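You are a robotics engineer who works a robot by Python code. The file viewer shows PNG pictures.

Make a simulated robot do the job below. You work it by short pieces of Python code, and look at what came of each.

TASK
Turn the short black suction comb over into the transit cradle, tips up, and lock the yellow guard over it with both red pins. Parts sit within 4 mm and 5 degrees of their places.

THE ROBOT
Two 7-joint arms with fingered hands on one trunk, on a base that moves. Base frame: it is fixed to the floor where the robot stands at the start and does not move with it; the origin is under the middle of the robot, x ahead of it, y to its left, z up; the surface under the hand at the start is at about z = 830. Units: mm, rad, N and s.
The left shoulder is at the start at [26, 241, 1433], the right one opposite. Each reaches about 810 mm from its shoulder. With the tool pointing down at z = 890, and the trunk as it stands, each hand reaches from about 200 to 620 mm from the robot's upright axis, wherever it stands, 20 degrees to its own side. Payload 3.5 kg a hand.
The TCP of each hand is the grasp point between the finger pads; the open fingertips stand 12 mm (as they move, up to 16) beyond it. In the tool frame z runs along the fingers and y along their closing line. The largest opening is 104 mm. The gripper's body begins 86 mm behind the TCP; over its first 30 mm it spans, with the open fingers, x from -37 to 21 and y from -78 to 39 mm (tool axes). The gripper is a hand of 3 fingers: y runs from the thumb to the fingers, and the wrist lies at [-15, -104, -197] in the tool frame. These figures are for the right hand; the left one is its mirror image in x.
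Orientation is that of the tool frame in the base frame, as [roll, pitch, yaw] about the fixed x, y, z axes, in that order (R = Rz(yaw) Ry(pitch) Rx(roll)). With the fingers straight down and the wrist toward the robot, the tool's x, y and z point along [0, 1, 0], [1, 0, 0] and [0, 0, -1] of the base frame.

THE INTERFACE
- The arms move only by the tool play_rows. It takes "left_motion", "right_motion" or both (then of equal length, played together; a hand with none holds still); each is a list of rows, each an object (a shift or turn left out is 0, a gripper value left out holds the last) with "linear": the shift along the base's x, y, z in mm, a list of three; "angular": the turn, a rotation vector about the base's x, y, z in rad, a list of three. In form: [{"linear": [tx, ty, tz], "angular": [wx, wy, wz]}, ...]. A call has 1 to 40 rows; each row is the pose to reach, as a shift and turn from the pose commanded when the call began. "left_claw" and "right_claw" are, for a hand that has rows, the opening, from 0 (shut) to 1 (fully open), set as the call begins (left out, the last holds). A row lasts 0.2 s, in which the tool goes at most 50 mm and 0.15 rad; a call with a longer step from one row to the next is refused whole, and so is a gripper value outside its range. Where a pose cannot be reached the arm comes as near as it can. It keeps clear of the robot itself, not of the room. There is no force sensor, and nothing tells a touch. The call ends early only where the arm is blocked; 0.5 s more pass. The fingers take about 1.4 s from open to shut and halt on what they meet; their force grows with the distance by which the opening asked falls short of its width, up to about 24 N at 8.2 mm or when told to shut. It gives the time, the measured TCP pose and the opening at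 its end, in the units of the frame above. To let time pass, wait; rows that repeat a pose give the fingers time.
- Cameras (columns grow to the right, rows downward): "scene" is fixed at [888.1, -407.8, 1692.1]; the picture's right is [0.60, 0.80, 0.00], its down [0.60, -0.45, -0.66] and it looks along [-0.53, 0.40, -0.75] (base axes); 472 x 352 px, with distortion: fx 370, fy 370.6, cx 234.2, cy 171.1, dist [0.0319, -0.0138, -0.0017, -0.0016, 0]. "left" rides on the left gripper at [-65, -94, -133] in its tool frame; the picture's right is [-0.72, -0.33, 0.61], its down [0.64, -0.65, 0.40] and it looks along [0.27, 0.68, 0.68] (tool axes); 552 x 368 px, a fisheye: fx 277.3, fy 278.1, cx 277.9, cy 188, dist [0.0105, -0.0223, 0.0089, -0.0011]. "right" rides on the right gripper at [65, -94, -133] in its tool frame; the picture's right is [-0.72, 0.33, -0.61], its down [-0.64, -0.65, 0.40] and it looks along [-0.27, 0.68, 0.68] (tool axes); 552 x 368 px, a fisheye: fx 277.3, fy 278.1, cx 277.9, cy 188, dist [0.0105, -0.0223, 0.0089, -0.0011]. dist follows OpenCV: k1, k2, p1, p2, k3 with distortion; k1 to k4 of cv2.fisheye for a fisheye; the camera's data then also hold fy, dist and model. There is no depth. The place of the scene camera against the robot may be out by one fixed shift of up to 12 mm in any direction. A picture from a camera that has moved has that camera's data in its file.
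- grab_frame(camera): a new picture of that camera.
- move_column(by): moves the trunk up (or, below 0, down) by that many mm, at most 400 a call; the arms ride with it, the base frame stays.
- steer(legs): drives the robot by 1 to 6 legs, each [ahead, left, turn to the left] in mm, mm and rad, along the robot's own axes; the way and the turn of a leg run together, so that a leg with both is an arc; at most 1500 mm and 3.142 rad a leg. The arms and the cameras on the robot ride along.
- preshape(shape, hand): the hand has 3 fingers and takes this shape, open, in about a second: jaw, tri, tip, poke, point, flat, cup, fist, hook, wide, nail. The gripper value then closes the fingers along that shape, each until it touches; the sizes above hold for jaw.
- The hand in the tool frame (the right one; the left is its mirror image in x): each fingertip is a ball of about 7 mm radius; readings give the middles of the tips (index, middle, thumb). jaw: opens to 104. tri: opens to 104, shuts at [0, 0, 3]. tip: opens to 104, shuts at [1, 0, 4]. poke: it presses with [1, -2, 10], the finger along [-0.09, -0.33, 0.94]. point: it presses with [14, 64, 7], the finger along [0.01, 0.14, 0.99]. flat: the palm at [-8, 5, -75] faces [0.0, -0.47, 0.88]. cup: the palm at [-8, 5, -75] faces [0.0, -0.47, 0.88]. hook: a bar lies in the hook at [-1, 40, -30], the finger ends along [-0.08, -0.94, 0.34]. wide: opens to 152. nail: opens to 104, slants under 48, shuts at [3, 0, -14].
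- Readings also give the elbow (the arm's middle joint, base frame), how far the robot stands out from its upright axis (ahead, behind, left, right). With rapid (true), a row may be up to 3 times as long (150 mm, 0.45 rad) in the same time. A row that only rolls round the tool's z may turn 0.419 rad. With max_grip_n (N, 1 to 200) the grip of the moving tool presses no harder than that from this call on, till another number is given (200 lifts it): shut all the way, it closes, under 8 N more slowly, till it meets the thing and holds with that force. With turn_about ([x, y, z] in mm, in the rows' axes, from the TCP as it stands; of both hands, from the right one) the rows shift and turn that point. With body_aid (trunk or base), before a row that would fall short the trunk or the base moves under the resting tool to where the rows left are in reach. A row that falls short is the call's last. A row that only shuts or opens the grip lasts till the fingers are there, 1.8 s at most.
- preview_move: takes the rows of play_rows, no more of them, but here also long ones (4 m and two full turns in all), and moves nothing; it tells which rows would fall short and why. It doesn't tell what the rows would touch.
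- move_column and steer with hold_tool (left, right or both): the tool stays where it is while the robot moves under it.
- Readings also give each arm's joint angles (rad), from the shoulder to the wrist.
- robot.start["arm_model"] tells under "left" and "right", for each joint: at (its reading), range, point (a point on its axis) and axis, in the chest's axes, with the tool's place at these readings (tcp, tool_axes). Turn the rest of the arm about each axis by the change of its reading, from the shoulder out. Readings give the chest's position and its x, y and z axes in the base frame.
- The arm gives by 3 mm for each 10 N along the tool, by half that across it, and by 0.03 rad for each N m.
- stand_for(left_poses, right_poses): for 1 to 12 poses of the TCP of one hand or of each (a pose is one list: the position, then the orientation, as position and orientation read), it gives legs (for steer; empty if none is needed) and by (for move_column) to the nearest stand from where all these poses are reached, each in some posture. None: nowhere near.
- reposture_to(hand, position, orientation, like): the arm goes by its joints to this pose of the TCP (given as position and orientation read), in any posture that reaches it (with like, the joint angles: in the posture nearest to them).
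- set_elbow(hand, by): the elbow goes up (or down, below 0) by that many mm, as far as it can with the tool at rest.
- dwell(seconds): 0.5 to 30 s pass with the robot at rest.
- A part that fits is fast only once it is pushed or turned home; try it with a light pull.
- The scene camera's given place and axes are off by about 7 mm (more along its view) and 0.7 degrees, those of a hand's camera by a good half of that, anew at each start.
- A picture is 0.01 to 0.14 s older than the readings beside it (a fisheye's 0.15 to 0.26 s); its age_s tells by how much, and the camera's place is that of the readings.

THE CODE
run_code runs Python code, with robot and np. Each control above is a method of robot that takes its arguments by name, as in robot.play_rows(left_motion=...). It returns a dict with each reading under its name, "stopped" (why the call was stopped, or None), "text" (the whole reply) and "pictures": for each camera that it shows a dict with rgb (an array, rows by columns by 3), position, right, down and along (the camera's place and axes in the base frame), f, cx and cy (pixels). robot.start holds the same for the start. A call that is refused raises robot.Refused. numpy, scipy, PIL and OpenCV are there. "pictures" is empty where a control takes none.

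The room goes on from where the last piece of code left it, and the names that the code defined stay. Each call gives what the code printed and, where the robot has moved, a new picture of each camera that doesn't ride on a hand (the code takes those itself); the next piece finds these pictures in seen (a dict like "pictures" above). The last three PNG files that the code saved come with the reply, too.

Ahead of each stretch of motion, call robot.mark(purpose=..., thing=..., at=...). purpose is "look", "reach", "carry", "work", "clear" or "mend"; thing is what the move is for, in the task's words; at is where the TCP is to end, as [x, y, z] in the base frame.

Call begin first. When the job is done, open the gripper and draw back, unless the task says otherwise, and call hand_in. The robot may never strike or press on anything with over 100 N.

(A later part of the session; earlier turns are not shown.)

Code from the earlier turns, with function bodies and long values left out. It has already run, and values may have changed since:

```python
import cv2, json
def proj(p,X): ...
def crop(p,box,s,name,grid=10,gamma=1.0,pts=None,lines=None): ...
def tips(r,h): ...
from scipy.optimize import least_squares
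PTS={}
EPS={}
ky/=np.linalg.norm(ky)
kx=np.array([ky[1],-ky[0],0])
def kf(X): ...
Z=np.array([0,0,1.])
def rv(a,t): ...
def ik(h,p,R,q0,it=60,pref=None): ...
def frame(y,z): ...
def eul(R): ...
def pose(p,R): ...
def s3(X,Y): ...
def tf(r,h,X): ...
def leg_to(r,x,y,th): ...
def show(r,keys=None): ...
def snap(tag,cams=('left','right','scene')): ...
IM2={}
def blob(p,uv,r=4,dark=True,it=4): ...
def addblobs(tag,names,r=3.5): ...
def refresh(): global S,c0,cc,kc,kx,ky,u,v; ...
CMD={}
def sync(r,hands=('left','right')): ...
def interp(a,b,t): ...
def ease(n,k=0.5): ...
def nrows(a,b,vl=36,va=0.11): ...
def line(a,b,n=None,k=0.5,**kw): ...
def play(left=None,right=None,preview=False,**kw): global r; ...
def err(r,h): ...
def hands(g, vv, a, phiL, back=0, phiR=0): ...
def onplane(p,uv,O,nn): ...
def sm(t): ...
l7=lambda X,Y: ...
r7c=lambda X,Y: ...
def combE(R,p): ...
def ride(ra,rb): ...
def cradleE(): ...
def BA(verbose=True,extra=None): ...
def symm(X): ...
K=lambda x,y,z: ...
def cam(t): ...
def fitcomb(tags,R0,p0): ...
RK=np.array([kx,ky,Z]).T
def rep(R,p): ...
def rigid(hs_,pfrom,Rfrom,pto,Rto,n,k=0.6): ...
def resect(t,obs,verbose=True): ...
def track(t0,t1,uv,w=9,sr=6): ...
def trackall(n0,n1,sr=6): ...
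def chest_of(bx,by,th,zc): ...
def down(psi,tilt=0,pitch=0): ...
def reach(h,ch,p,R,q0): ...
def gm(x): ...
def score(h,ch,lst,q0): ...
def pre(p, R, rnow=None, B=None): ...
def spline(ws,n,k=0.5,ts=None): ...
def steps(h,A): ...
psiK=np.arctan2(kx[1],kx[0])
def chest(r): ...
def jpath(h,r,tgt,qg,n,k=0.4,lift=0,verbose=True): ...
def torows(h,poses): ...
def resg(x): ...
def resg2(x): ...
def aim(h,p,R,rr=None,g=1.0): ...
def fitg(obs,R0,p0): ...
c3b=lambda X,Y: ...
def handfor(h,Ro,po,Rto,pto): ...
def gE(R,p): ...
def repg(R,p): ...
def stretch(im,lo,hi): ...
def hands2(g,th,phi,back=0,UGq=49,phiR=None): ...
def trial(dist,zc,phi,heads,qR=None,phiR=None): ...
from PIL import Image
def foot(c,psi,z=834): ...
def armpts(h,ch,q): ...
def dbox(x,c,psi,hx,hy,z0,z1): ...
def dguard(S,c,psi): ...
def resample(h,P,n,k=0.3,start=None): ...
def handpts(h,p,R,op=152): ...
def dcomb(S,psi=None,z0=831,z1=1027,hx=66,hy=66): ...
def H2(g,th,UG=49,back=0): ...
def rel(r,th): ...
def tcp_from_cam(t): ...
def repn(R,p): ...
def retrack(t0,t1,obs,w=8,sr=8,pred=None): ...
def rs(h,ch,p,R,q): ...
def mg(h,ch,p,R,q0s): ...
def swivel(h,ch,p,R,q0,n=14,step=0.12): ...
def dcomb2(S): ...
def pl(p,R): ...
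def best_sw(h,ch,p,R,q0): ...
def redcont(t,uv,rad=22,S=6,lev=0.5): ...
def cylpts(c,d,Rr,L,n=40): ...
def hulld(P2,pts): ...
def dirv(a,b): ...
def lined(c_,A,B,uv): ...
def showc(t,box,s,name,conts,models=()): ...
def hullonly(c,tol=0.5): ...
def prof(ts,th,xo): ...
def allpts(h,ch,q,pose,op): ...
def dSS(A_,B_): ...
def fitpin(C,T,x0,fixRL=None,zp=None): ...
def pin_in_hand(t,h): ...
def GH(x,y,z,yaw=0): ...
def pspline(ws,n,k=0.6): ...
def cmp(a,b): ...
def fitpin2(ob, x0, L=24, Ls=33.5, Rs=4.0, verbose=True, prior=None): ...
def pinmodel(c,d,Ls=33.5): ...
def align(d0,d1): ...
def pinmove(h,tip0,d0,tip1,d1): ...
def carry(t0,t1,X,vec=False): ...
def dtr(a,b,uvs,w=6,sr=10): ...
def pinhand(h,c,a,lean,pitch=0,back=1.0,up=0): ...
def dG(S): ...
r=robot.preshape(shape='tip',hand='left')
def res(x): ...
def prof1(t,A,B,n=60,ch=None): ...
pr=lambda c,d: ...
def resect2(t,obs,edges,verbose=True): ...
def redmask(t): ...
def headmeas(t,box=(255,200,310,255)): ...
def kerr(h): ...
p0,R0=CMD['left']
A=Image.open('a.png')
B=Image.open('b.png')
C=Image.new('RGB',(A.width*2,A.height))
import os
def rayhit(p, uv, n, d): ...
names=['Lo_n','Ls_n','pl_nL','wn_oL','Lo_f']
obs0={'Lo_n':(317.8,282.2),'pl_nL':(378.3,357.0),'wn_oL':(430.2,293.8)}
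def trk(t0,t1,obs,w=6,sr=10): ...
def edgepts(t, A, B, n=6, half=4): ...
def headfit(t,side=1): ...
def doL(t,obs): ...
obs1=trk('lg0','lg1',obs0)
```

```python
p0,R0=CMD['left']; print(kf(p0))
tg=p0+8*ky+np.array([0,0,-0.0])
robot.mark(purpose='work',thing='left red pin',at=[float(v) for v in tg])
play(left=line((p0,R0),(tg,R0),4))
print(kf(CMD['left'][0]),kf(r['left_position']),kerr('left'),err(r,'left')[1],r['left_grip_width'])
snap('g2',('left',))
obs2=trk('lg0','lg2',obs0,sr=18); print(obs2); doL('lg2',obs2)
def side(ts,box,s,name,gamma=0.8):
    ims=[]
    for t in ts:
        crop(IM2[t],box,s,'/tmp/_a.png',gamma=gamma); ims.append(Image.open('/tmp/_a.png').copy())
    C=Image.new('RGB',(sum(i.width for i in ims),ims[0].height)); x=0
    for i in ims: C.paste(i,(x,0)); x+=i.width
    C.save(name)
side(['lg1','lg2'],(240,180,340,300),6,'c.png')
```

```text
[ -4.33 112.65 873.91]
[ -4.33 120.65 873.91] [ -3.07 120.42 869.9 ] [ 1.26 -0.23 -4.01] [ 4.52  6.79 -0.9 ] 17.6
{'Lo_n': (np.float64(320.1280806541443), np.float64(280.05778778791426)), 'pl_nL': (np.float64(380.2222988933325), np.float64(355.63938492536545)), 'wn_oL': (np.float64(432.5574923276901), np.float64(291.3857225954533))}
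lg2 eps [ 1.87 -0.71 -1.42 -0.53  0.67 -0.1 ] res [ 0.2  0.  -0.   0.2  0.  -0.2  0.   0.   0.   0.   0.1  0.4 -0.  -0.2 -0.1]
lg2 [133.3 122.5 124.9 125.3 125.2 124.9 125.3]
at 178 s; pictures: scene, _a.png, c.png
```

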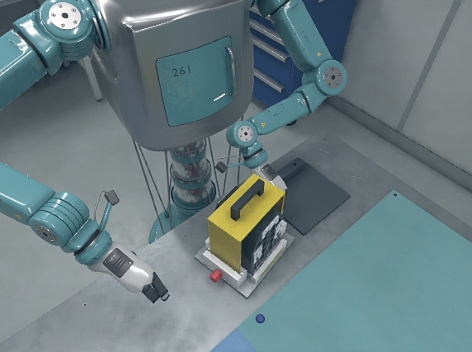

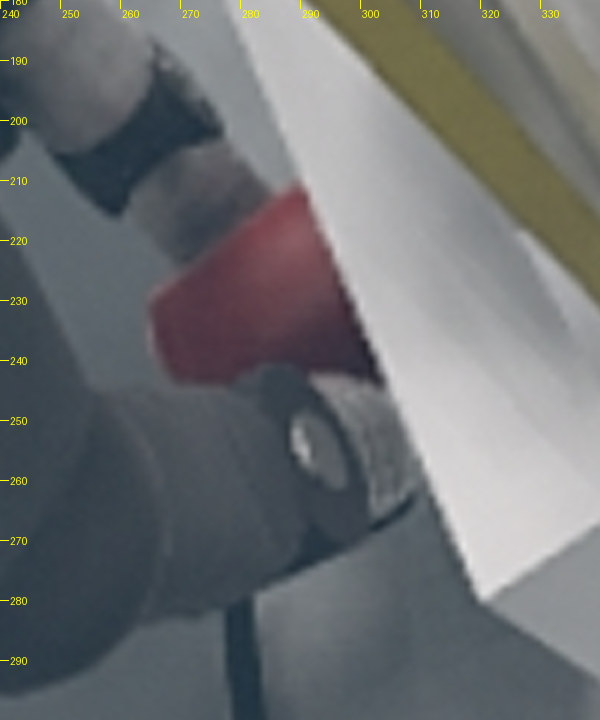

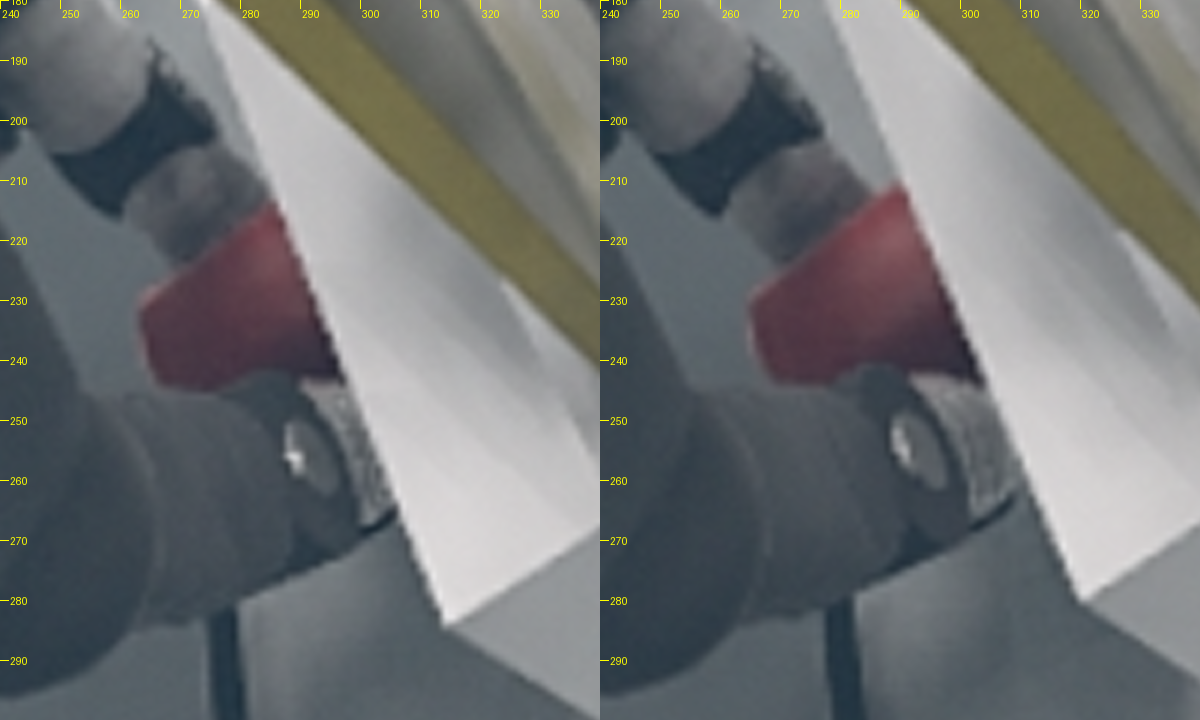

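```python
p0,R0=CMD['left']
tg=K(-3.6,113.0,872.5)
robot.mark(purpose='work',thing='left red pin',at=[float(v) for v in tg])
play(left=line((p0,R0),(tg,R0),4))
print(kf(CMD['left'][0]),kf(r['left_position']),kerr('left'),err(r,'left')[1],r['left_grip_width'])
snap('g3',('left',))
obs3=trk('lg0','lg3',obs0,sr=18); doL('lg3',obs3)
print(np.round([kf(t) for t in tips(r,'left')],1))
Rend=down(psiK,0)
ws=[(tg,R0),(K(-6,122,895),R0),(K(-14,165,945),R0),(K(-35,255,1000),R0)]
rows=[(tg+0.5*ky,R0),(tg+1.5*ky,R0)]+spline([(tg+1.5*ky,R0)]+ws[1:],9)
play(left=rows,preview=True)
print(np.round([kf(p) for p,_ in rows],1))
```

```text
[ -3.6 113.  872.5] [ -2.02 116.85 869.  ] [ 1.58  3.85 -3.5 ] [9.09 4.79 1.38] 17.1
lg3 eps [ 2.04 -0.34 -0.17 -1.63  1.03  0.76] res [ 0.2 -0.1  0.1  0.3 -0.4 -0.3 -0.2 -0.1 -0.3 -0.   2.3  0.3 -0.1 -0.4 -0.1]
lg3 [133.  121.7 123.8 123.7 123.4 123.1 123.9]
[[ 14.6 116.1 868.5]
 [-15.6 130.7 925.8]
 [-14.3 116.9 864.5]]
left hand would fall short: row 10, 11 (row 10: joint 4 at its end (1 is at the shoulder); short by 12.0 mm and 0.0 rad; the last pose is in reach with the trunk moved by 50.0 mm; with body_aid the robot looks for a place from which the rows are in reach)
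left fingertips at the last pose, as now bent (base frame): [[432.0, 152.0, 996.0], [399.0, 159.0, 1053.0], [402.0, 145.0, 992.0]]
[[  -3.6  113.5  872.5]
 [  -3.6  114.5  872.5]
 [  -5.   118.5  885.9]
 [  -7.   126.4  903.5]
 [  -9.7  140.7  922.8]
 [ -13.2  160.7  941.5]
 [ -17.7  183.3  958.4]
 [ -22.8  205.8  972.8]
 [ -27.8  226.2  984.6]
 [ -32.   243.   993.6]
 [ -35.   255.  1000. ]]
at 179 s; pictures: scene
```

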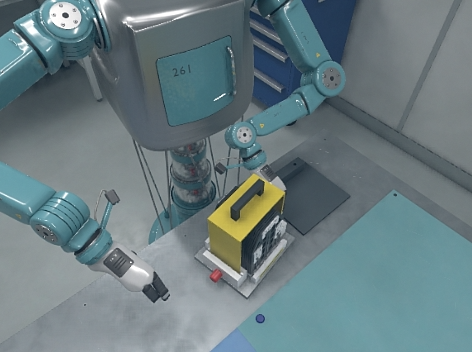

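```python
ws=[(tg+1.5*ky,R0),(K(-4,122,895),R0),(K(-4,165,940),R0),(K(0,265,975),R0)]
rows=[(tg+0.5*ky,R0),(tg+1.5*ky,R0)]+spline(ws,9)
o=play(left=rows,preview=True)
if 'fall short' not in o['text']:
    robot.mark(purpose='clear',thing='left red pin',at=[float(v) for v in rows[-1][0]])
    play(left=rows,left_claw=0.44)
    show(r)
    snap('g4')
    for c in 'lr':
        p=IM2[c+'g4']; h,w=p['rgb'].shape[:2]
        crop(p,(0,0,w,h),2,f'g4{c}.png',grid=50,gamma=0.8)
```

```text
every row is in reach
left fingertips at the last pose, as now bent (base frame): [[463.0, 170.0, 971.0], [430.0, 177.0, 1028.0], [434.0, 163.0, 967.0]]
stopped: None
  clock 182.4
  left_position [447.1, 166.3, 971.1]
  left_orientation [2.971, 0.089, 1.798]
  left_grip_width 46.1
  left_joint angles [0.902, 0.908, -1.627, 2.475, -0.007, -1.71, 1.862]
  left_elbow [308.8, 443.0, 1175.2]
  right_position [540.7, -347.0, 1000.5]
  right_orientation [3.052, -0.172, 1.844]
  right_grip_width 46.3
  right_joint angles [1.002, 1.297, -1.274, 1.876, 1.232, -0.578, 0.379]
  right_elbow [189.7, -536.9, 1256.6]
  robot x, y, heading [89.2, -2.9, -0.059]
  chest position [108.7, -5.6, 1312.5]
at 182 s; pictures: scene, g4l.png, g4r.png
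```

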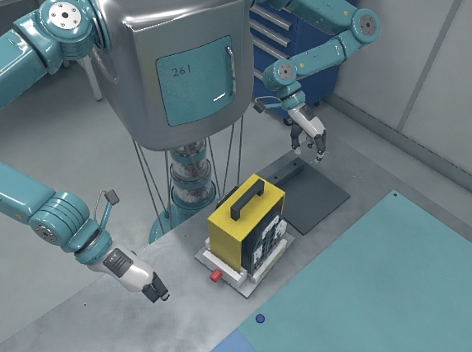

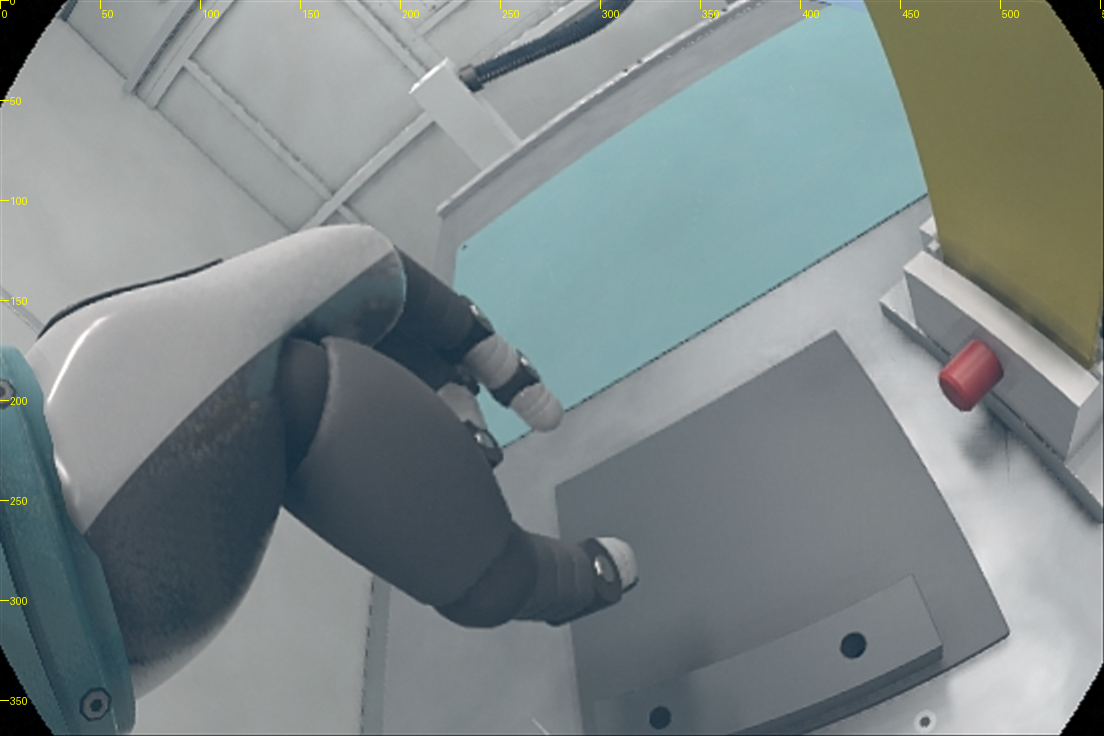

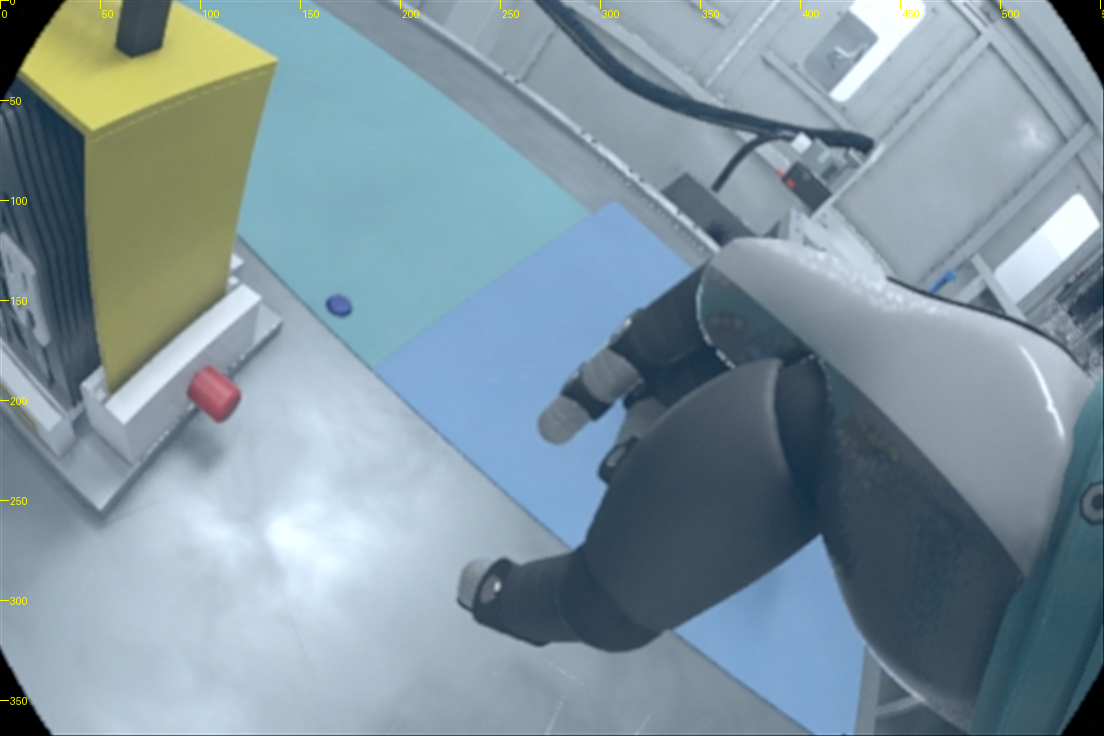

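```python
names=['Lo_n','Lo_f','pl_fL','matB','H1','H2','screw1','matA']
for n in names: print(n,proj(cam('lg4'),PTS[n])[0].round(1))
crop(cam('lg4'),(405,110,552,270),7,'c.png',gamma=0.8,pts=np.array([PTS[n] for n in names]))
names=['Ro_n','Ro_f','pl_nR','dot','wf_oR']
for n in names: print(n,proj(cam('rg4'),PTS[n])[0].round(1))
crop(cam('rg4'),(30,115,180,270),7,'d.png',gamma=0.8,pts=np.array([PTS[n] for n in names]))
```

```text
Lo_n [545.  198.5]
Lo_f [457.  130.9]
pl_fL [444.3 147.4]
matB [423.5 163.3]
H1 [436.4 318.5]
H2 [339.5 356.1]
screw1 [470.9 355.4]
matA [512.  311.7]
Ro_n [ 60.3 211.8]
Ro_f [129.4 148.3]
pl_nR [ 48.3 255. ]
dot [169.  152.3]
wf_oR [120.5 130.2]
at 182 s; pictures: c.png, d.png
```

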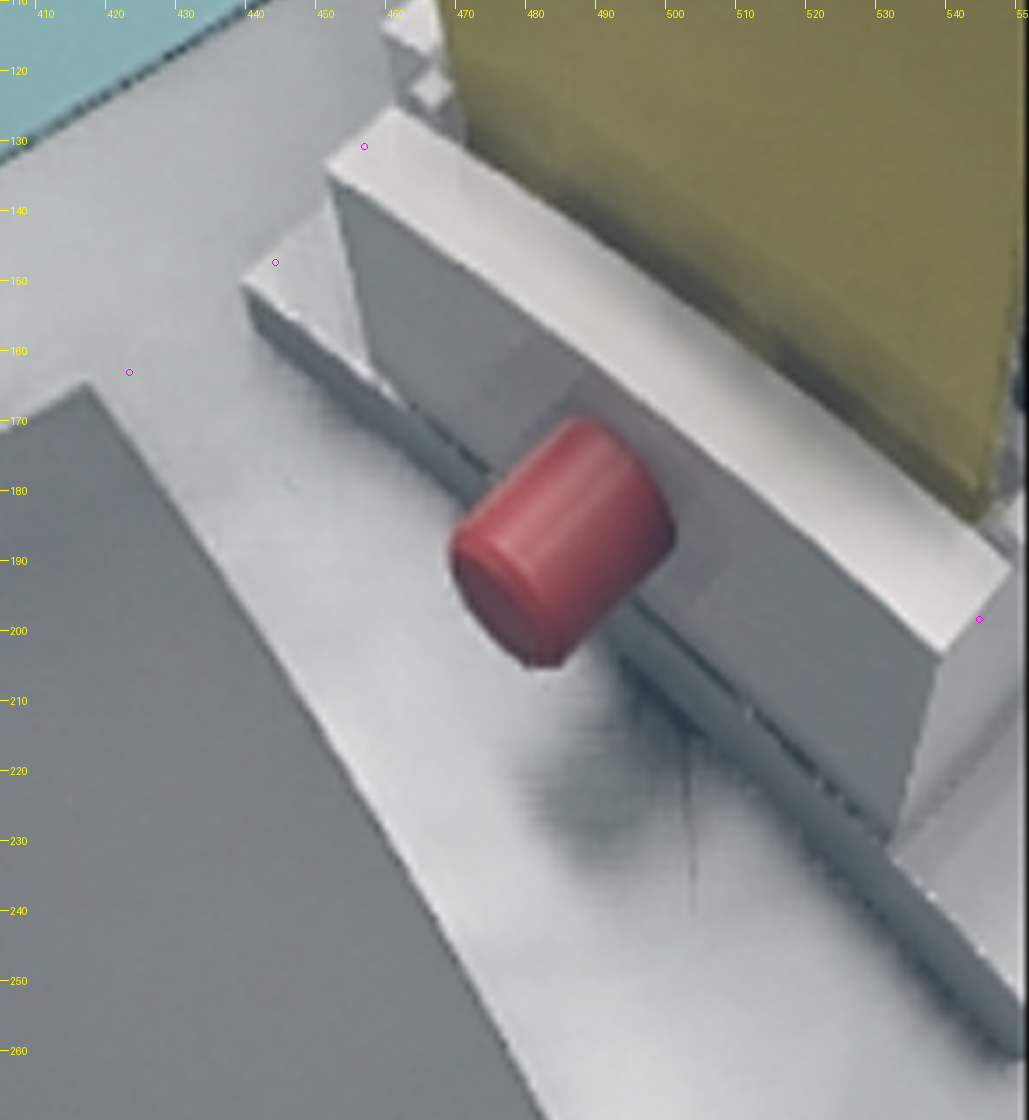

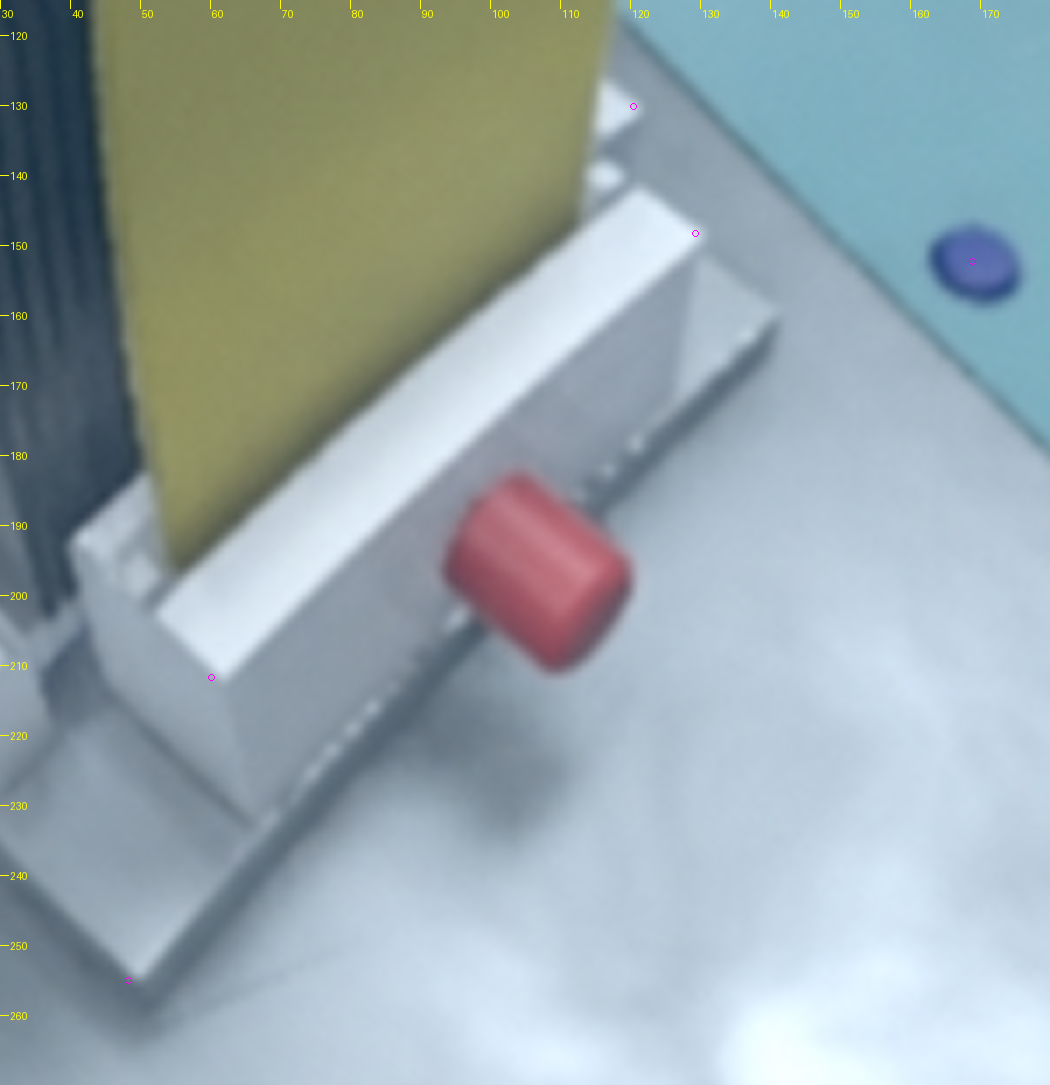

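```python
def spanfit(t,side,ch='ratio'):
    a=IM2[t]['rgb'].astype(np.float32); c=(a[...,0]-a[...,1])/(a[...,0]+a[...,1]+1)
    cp=kf(cam(t)['position']); a0=np.arctan2(cp[0],cp[2]-868.7)
    out=[]
    for ang in a0+np.radians([-20,0,20]):
        ys=np.linspace(92,120,281)
        P=np.array([K(11*np.sin(ang),side*y,868.7+11*np.cos(ang)) for y in ys])
        q=proj(cam(t),P).astype(np.float32); v=cv2.remap(c,q[None,:,0],q[None,:,1],cv2.INTER_CUBIC)[0]
        hi=np.median(v[180:240]); lo=np.median(v[:30]); f=ys[np.nonzero(v>(hi+lo)/2)[0].min()]
        ys=np.linspace(112,138,261)
        P=np.array([K(-10*np.sin(ang),side*y,868.7-10*np.cos(ang)) for y in ys])
        q=proj(cam(t),P).astype(np.float32); v=cv2.remap(c,q[None,:,0],q[None,:,1],cv2.INTER_CUBIC)[0]
        hi=np.median(v[40:80]); lo=np.median(v[-20:]); b=ys[np.nonzero(v>(hi+lo)/2)[0].max()]
        out.append((round(f,1),round(b,1)))
    return np.array(out)
obsL={'Lo_n':(539.6,203.2),'Lo_f':(451.4,133.6),'pl_fL':(439.3,150.2),'matB':(417.2,164.6),'screw1':(462.3,360.3)}
resect('lg4',obsL); print(spanfit('lg4',1))
obsR={'Ro_n':(61.7,212.0),'Ro_f':(130.9,148.2),'pl_nR':(50.0,255.3),'dot':(169.4,152.3),'wf_oR':(122.0,130.2)}
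resect('rg4',obsR); print(spanfit('rg4',-1))
crop(cam('lg4'),(450,150,520,220),14,'c.png',gamma=0.8,pts=cylpts(K(0,112.45,868.7),ky,11,23.5,24),lines=[(K(-54,100.7,889.8),K(54,100.7,889.8)),(K(-54,100.7,846),K(54,100.7,846))])
crop(cam('rg4'),(70,160,140,230),14,'d.png',gamma=0.8,pts=cylpts(K(0,-112.45,868.7),ky,11,23.5,24),lines=[(K(-54,-100.7,889.8),K(54,-100.7,889.8)),(K(-54,-100.7,846),K(54,-100.7,846))])
```

```text
lg4 eps [ 6.35 -2.3   0.04 -0.73  4.05 -5.02] res [-0.1 -0.1 -0.1 -0.1 -0.3 -0.4  0.7  1.   0.2 -0.1]
[[101.6 122.5]
 [101.2 122. ]
 [101.3 123. ]]
rg4 eps [-1.06 -0.12 -0.69 -1.02 -1.    0.97] res [ 0.1 -0.1 -0.2  0.2 -0.2 -0.2  0.7  0.  -0.3  0.1]
[[104.  125. ]
 [103.6 124.7]
 [103.8 124.5]]
at 182 s; pictures: c.png, d.png
```

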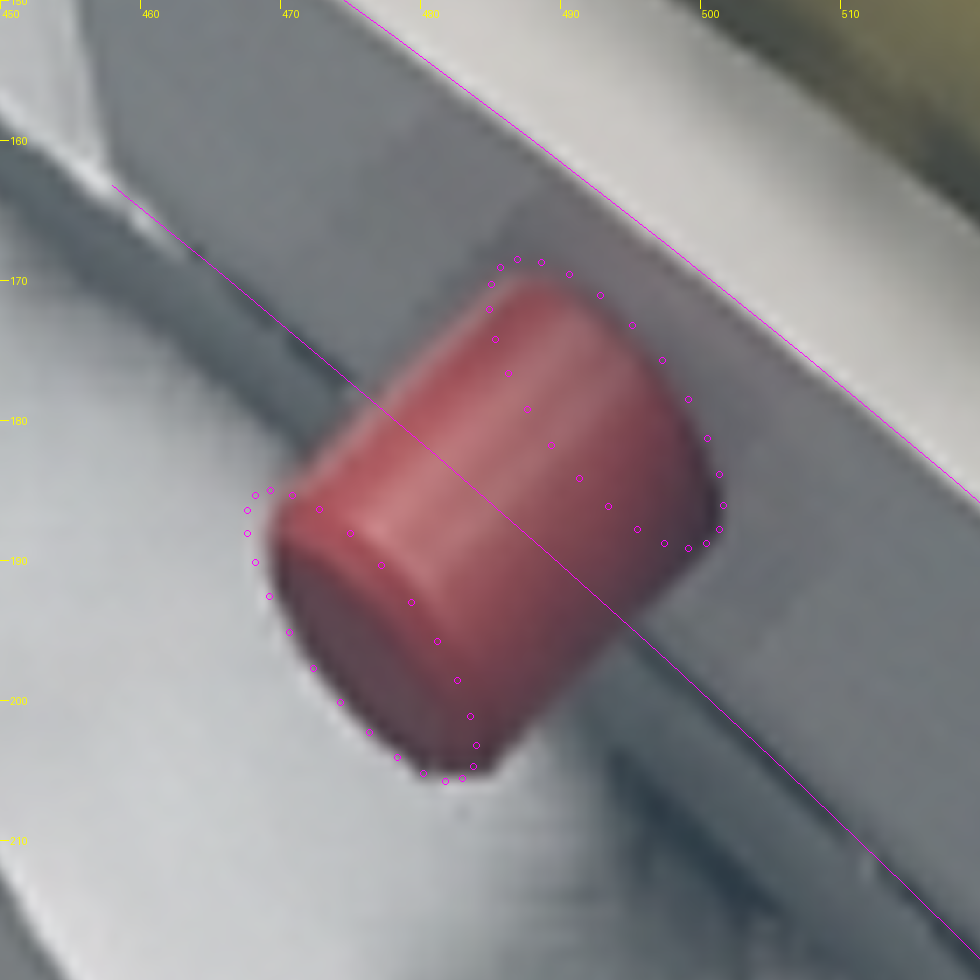

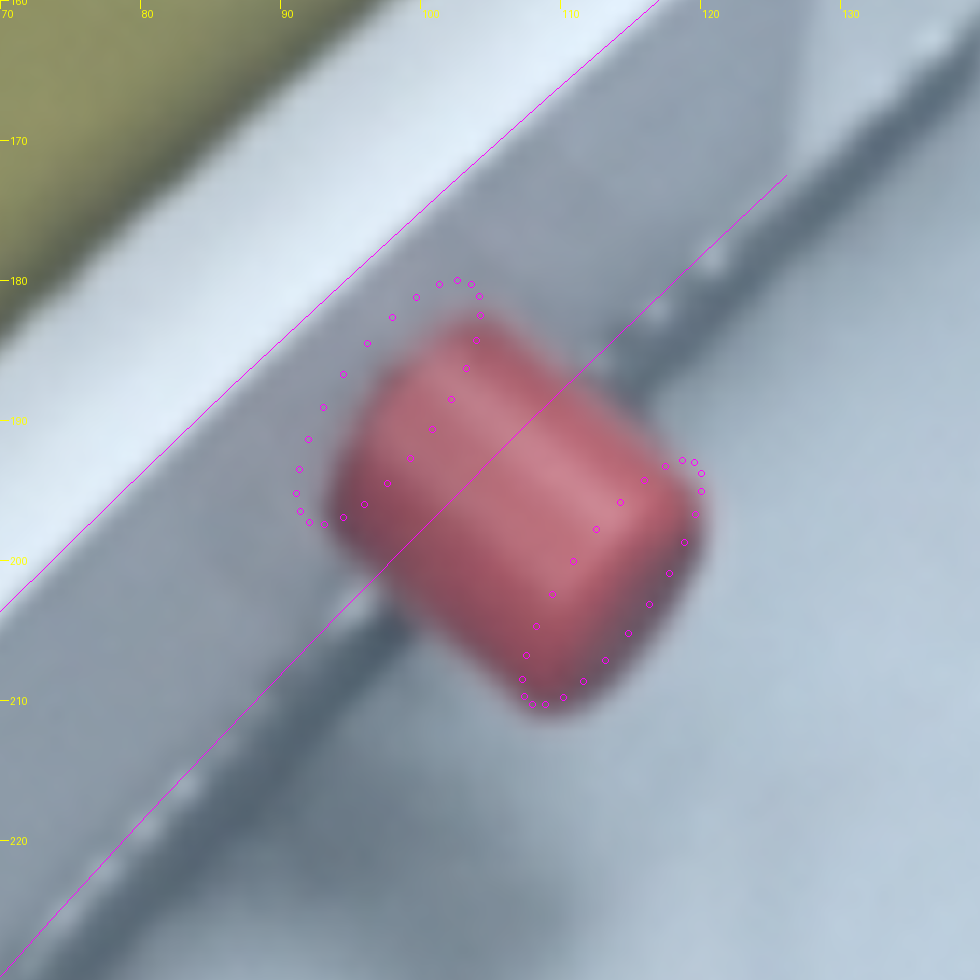

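```python
pR,RR=CMD['right']; print(np.round(RK.T@RR,3)); print(r['right_fingertips'])
Rp=rv(kx,np.radians(8))@RR
print(np.round(RK.T@Rp,3))
tipc=np.array([1,0,4.])
def tcp_for(tipK,R): return K(*tipK)-R@tipc
a=tcp_for((0,-143,868.7),Rp)
ws=[(pR,RR),(K(-14,-205,925),interp((pR,RR),(a,Rp),0.6)[1]),(tcp_for((-2,-163,877),Rp),Rp),(a,Rp)]
rows=spline(ws,10)
print(np.round([kf(p) for p,_ in rows],1))
o=play(right=rows,preview=True)
```

```text
[[-0.01  1.    0.09]
 [ 0.98  0.    0.17]
 [ 0.17  0.09 -0.98]]
[[0.3, 30.7, 4.1], [-8.8, -4.0, -46.7], [0.5, -31.6, 2.6]]
[[-0.01  1.    0.09]
 [ 0.95 -0.01  0.31]
 [ 0.31  0.09 -0.95]]
[[ -32.5 -249.2  991.3]
 [ -29.1 -241.1  979.4]
 [ -25.  -231.2  964.6]
 [ -20.2 -219.9  947.6]
 [ -15.1 -207.7  929.2]
 [ -10.1 -195.3  910.4]
 [  -5.8 -182.3  894.1]
 [  -2.8 -168.6  882.6]
 [  -1.2 -155.5  876. ]
 [  -0.3 -145.2  872.2]]
every row is in reach
right fingertips at the last pose, as now bent (base frame): [[576.0, -224.0, 871.0], [545.0, -257.0, 914.0], [516.0, -239.0, 867.0]]
at 182 s; pictures: scene
```

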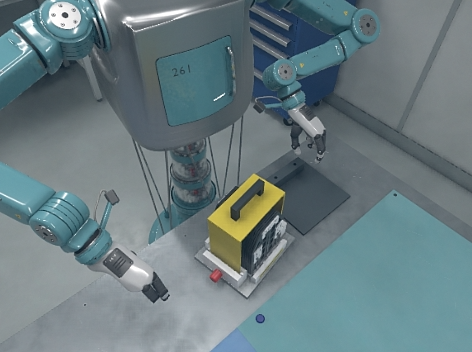

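```python
robot.mark(purpose='reach',thing='right red pin',at=[float(v) for v in rows[-1][0]])
play(right=rows,right_claw=0.0)
print(kf(r['right_position']),kerr('right'),err(r,'right')[1],r['right_grip_width'])
print(np.round([kf(t) for t in tips(r,'right')],1))
snap('g5',('right','scene'))
p=IM2['rg5']; crop(p,(0,0,552,368),2,'c.png',grid=50,gamma=0.8)
crop(cam('rg5'),(170,150,330,310),6,'d.png',gamma=0.8,pts=np.r_[cylpts(K(0,-115,868.7),ky,11,23.5,24),tips(r,'right')[[0,2]]])
```

```text
[  -0.58 -144.69  872.4 ] [-0.25  0.5   0.22] [-0.98 -1.99  2.98] 0.0
[[   2.9 -141.2  869.7]
 [  -9.1 -168.   916.3]
 [  -6.8 -143.1  869.2]]
at 185 s; pictures: scene, c.png, d.png
```

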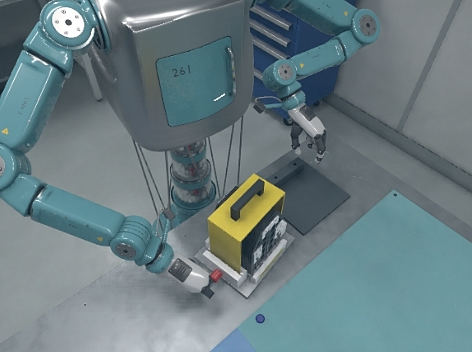

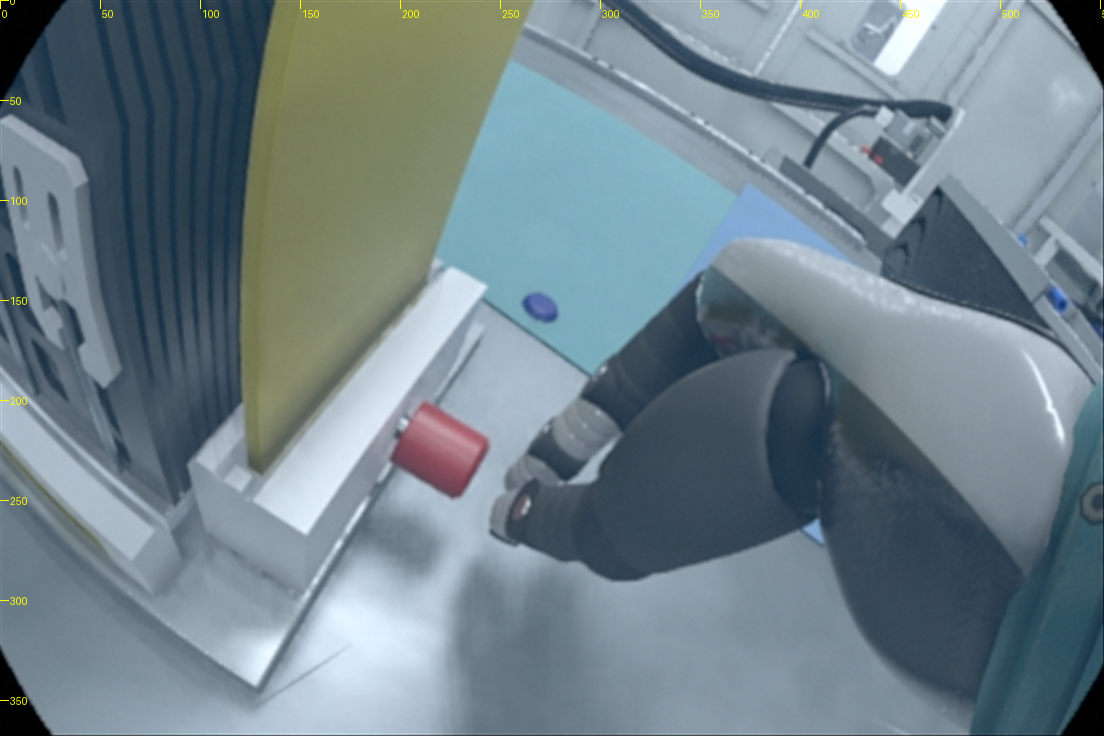

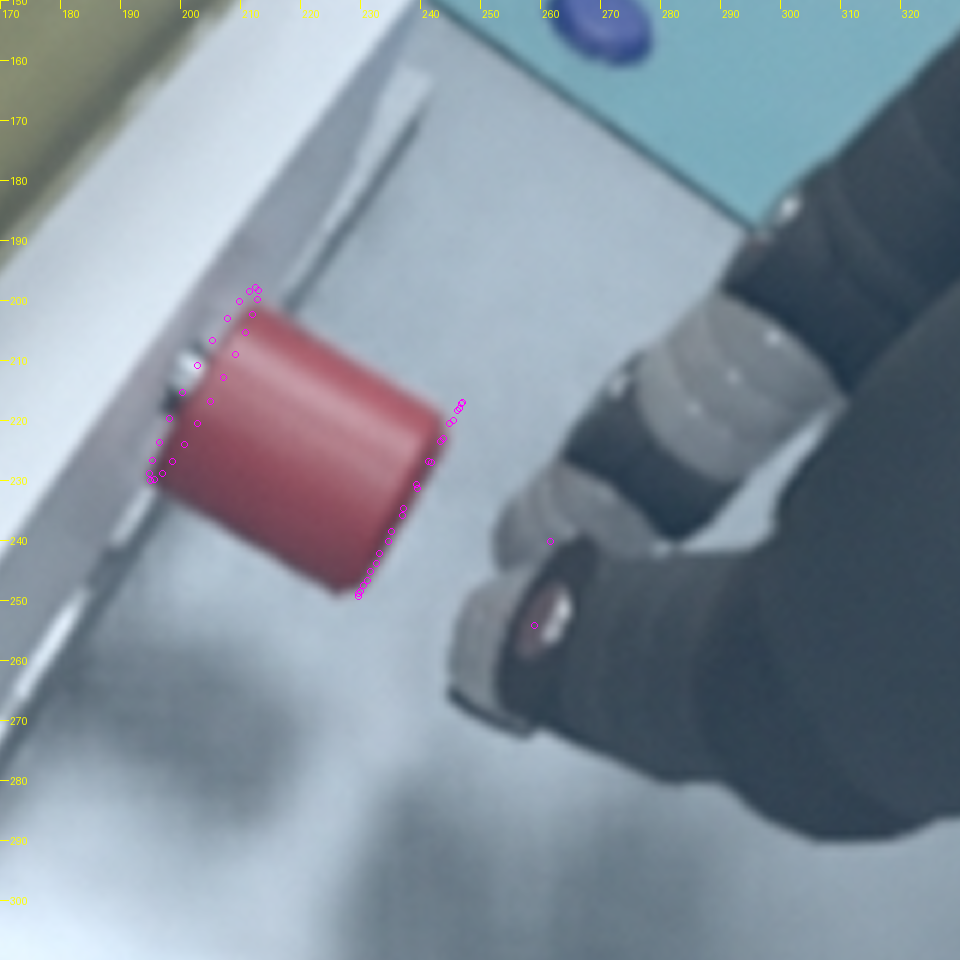

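```python
p0,R0=CMD['right']; tg=p0+14*ky+1.5*kx-0.5*Z
robot.mark(purpose='work',thing='right red pin',at=[float(v) for v in tg])
play(right=[(p0+(tg-p0)*f,R0) for f in (0.35,0.6,0.78,0.91,1.0)])
print(kf(r['right_position']),kerr('right'),err(r,'right')[1],r['right_grip_width'])
print(np.round([kf(t) for t in tips(r,'right')],1))
snap('g6',('right',))
names=['Ro_n','Ro_f','pl_nR','dot','wn_oR']
for n in names: print(n,proj(cam('rg6'),PTS[n])[0].round(1))
crop(cam('rg6'),(80,120,330,368),4,'c.png',gamma=0.8,pts=np.array([PTS[n] for n in names]))
crop(cam('rg6'),(190,190,310,290),9,'d.png',gamma=0.8)
```

```text
[   0.03 -131.84  871.9 ] [-1.14 -0.65  0.22] [-0.48 -3.82  2.36] 0.0
[[   3.5 -128.4  869.2]
 [  -6.9 -157.7  922.2]
 [  -5.3 -134.9  867.5]]
Ro_n [177.1 279.3]
Ro_f [260.3 148.4]
pl_nR [147.3 355.3]
dot [281.8 157.5]
wn_oR [ 82.5 292.9]
at 187 s; pictures: scene, c.png, d.png
```

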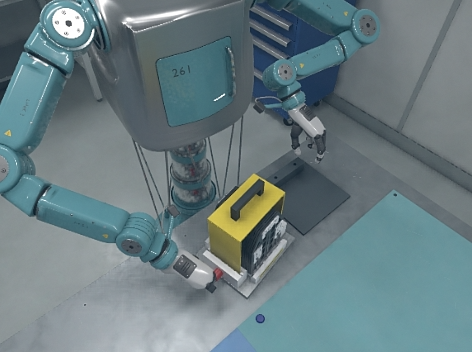

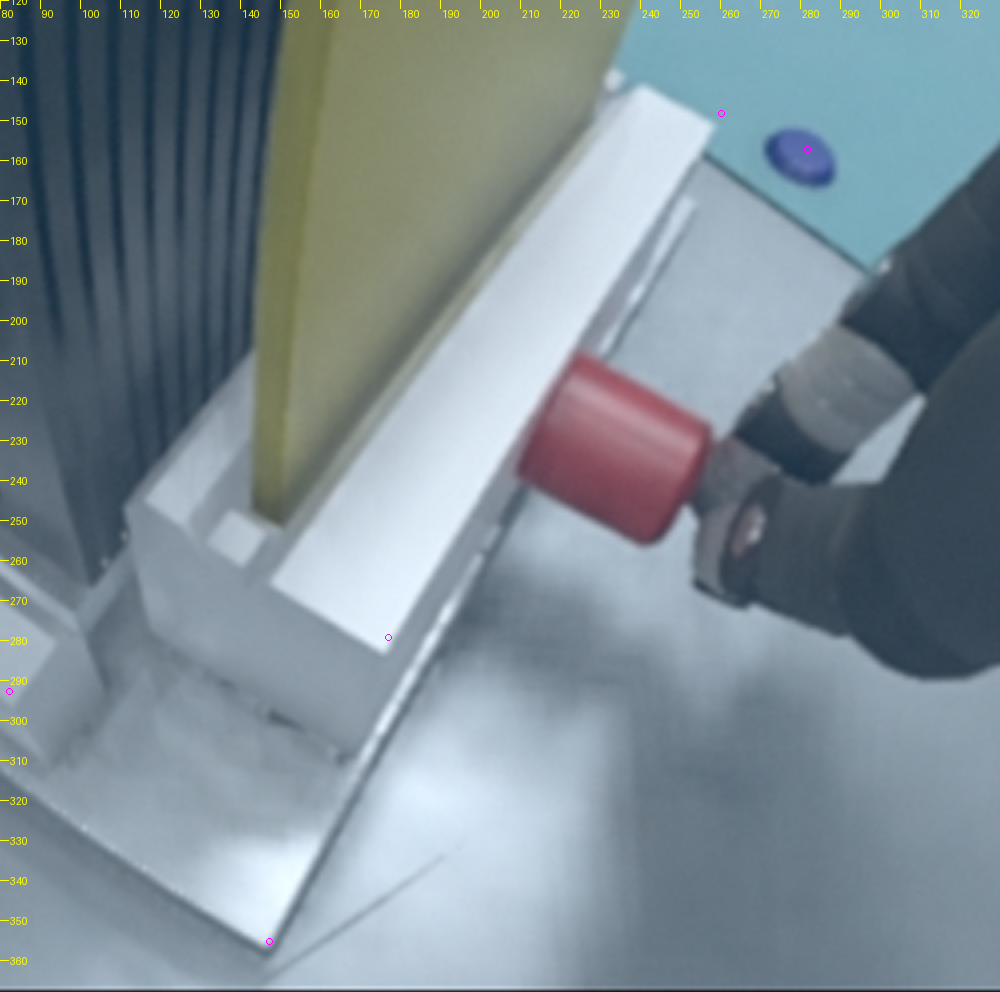

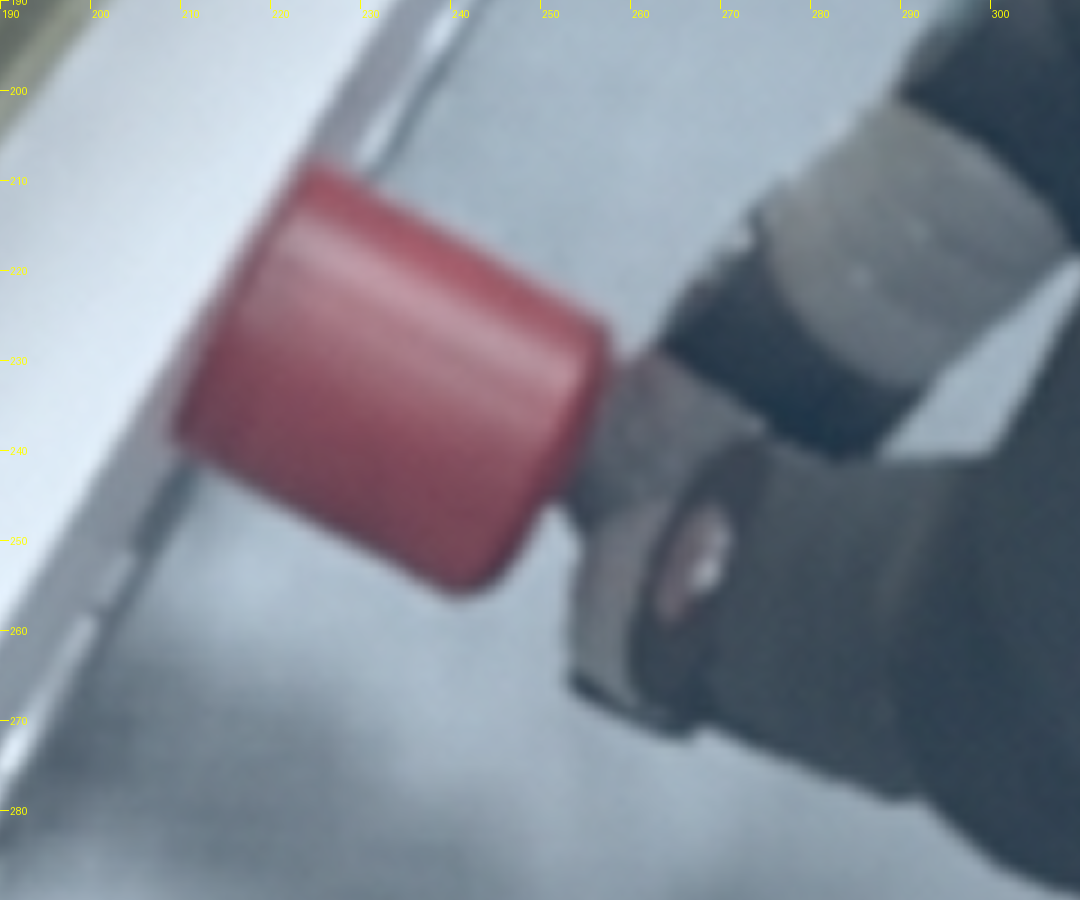

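```python
def doR(t,obs):
    resect(t,obs,False)
    for it in range(2):
        E=[(K(-54,-100.7,889.8),K(54,-100.7,889.8),uv) for uv in edgepts(t,K(-45,-100.7,889.8),K(-20,-100.7,889.8),3,2.5)+edgepts(t,K(22,-100.7,889.8),K(45,-100.7,889.8),3,2.5)]
        resect2(t,obs,E,it==1)
    a=IM2[t]['rgb'].astype(np.float32); c=(a[...,0]-a[...,1])/(a[...,0]+a[...,1]+1)
    out=[]
    for ang in np.radians([-100,-80,-60,-30,0,30,50]):
        ys=np.linspace(94,134,401)
        P=np.array([K(10*np.sin(ang),-y,868.7+10*np.cos(ang)) for y in ys])
        q=proj(cam(t),P).astype(np.float32); v=cv2.remap(c,q[None,:,0],q[None,:,1],cv2.INTER_CUBIC)[0]
        hi=np.median(v[120:280]); lo=np.median(v[:20]); i=np.nonzero(v>(hi+lo)/2)[0]
        out.append((round(ys[i.min()],1),round(ys[i.max()],1)))
    print(t,np.array(out).T)
obs6={'Ro_n':(176.3,283.4),'Ro_f':(259.0,151.4),'pl_nR':(146.8,357.3),'dot':(280.0,159.4)}
doR('rg6',obs6)
obs5={'Ro_n':(153.0,267.0),'Ro_f':(244.0,143.3),'pl_nR':(128.8,344.5),'dot':(270.1,153.4)}
doR('rg5',obs5)
crop(cam('rg6'),(190,190,280,280),10,'d.png',gamma=0.8,pts=cylpts(K(0,-112.45,868.7),ky,11,23.5,24),lines=[(K(-54,-100.7,889.8),K(54,-100.7,889.8)),(K(-54,-100.7,846),K(54,-100.7,846))])
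```

```text
rg6 eps [ 0.34 -2.04 -0.75 -0.24  3.8  -0.97] res [-0.1 -0.3 -0.2  0.   0.1  0.2  0.5  0.  -0.2  0.   0.1 -0.1 -0.1  0.3]
rg6 [[100.9 100.8 100.6 100.2 100.1 100.4 100.1]
 [122.8 123.5 123.7 124.6 124.6 122.8 122.6]]
rg5 eps [ 0.16 -0.14 -0.83  2.09  2.02  4.2 ] res [ 0.2  0.3 -0.4 -0.4 -0.5 -0.4  0.5  0.2 -0.2 -0.1 -0.1  0.1  0.   0.1]
rg5 [[103.5 103.7 103.7 103.9 103.6 103.7 103. ]
 [126.2 126.4 126.4 126.9 127.1 125.3 124.7]]
at 187 s; pictures: d.png
```

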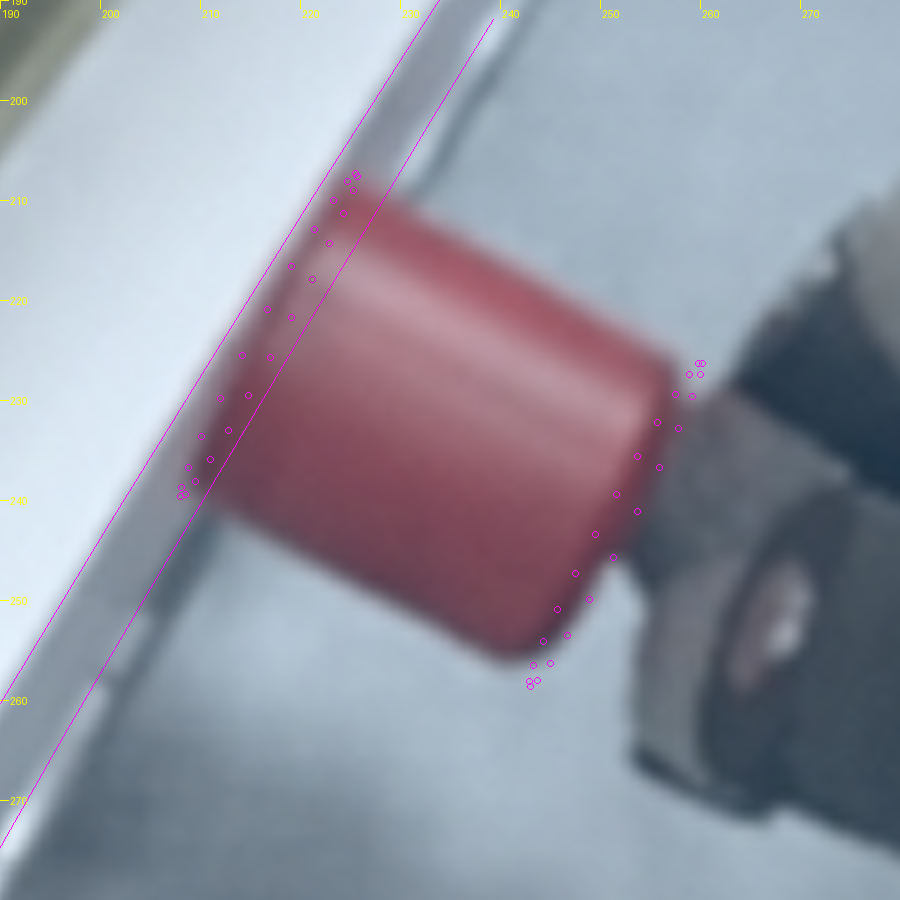

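```python
p0,R0=CMD['right']; tg=p0+2.5*ky
robot.mark(purpose='work',thing='right red pin',at=[float(v) for v in tg])
play(right=[(p0+(tg-p0)*f,R0) for f in (0.55,1.0)])
print(kf(r['right_position']),kerr('right'),err(r,'right')[1],r['right_grip_width'])
print(np.round([kf(t) for t in tips(r,'right')],1))
snap('g7',('right',))
obs7=trk('rg6','rg7',obs6,sr=10); print(obs7); doR('rg7',obs7)
side(['rg6','rg7'],(190,190,290,290),6,'c.png')
```

```text
[   0.82 -132.76  871.7 ] [-0.35 -4.08  0.02] [-6.06 -2.39  1.29] 0.0
[[  -8.9 -129.4  873.4]
 [  -5.8 -158.3  920.3]
 [   4.9 -138.5  871.4]]
{'Ro_n': (np.float64(176.35523437634112), np.float64(283.2338565677404)), 'Ro_f': (np.float64(259.26850149035454), np.float64(150.60821787416936)), 'pl_nR': (np.float64(146.73958969786764), np.float64(357.30348292826676)), 'dot': (np.float64(279.7958868891001), np.float64(158.63888148367406))}
rg7 eps [-0.18 -2.13 -0.63 -0.27  4.   -0.4 ] res [-0.  -0.2 -0.2  0.1  0.   0.2  0.6  0.  -0.1 -0.   0.1  0.1 -0.2  0.2]
rg7 [[100.7 100.7 100.4 100.2 100.3 100.4  99.9]
 [122.8 122.6 122.7 124.  124.2 122.6 122.5]]
at 188 s; pictures: scene, _a.png, c.png
```

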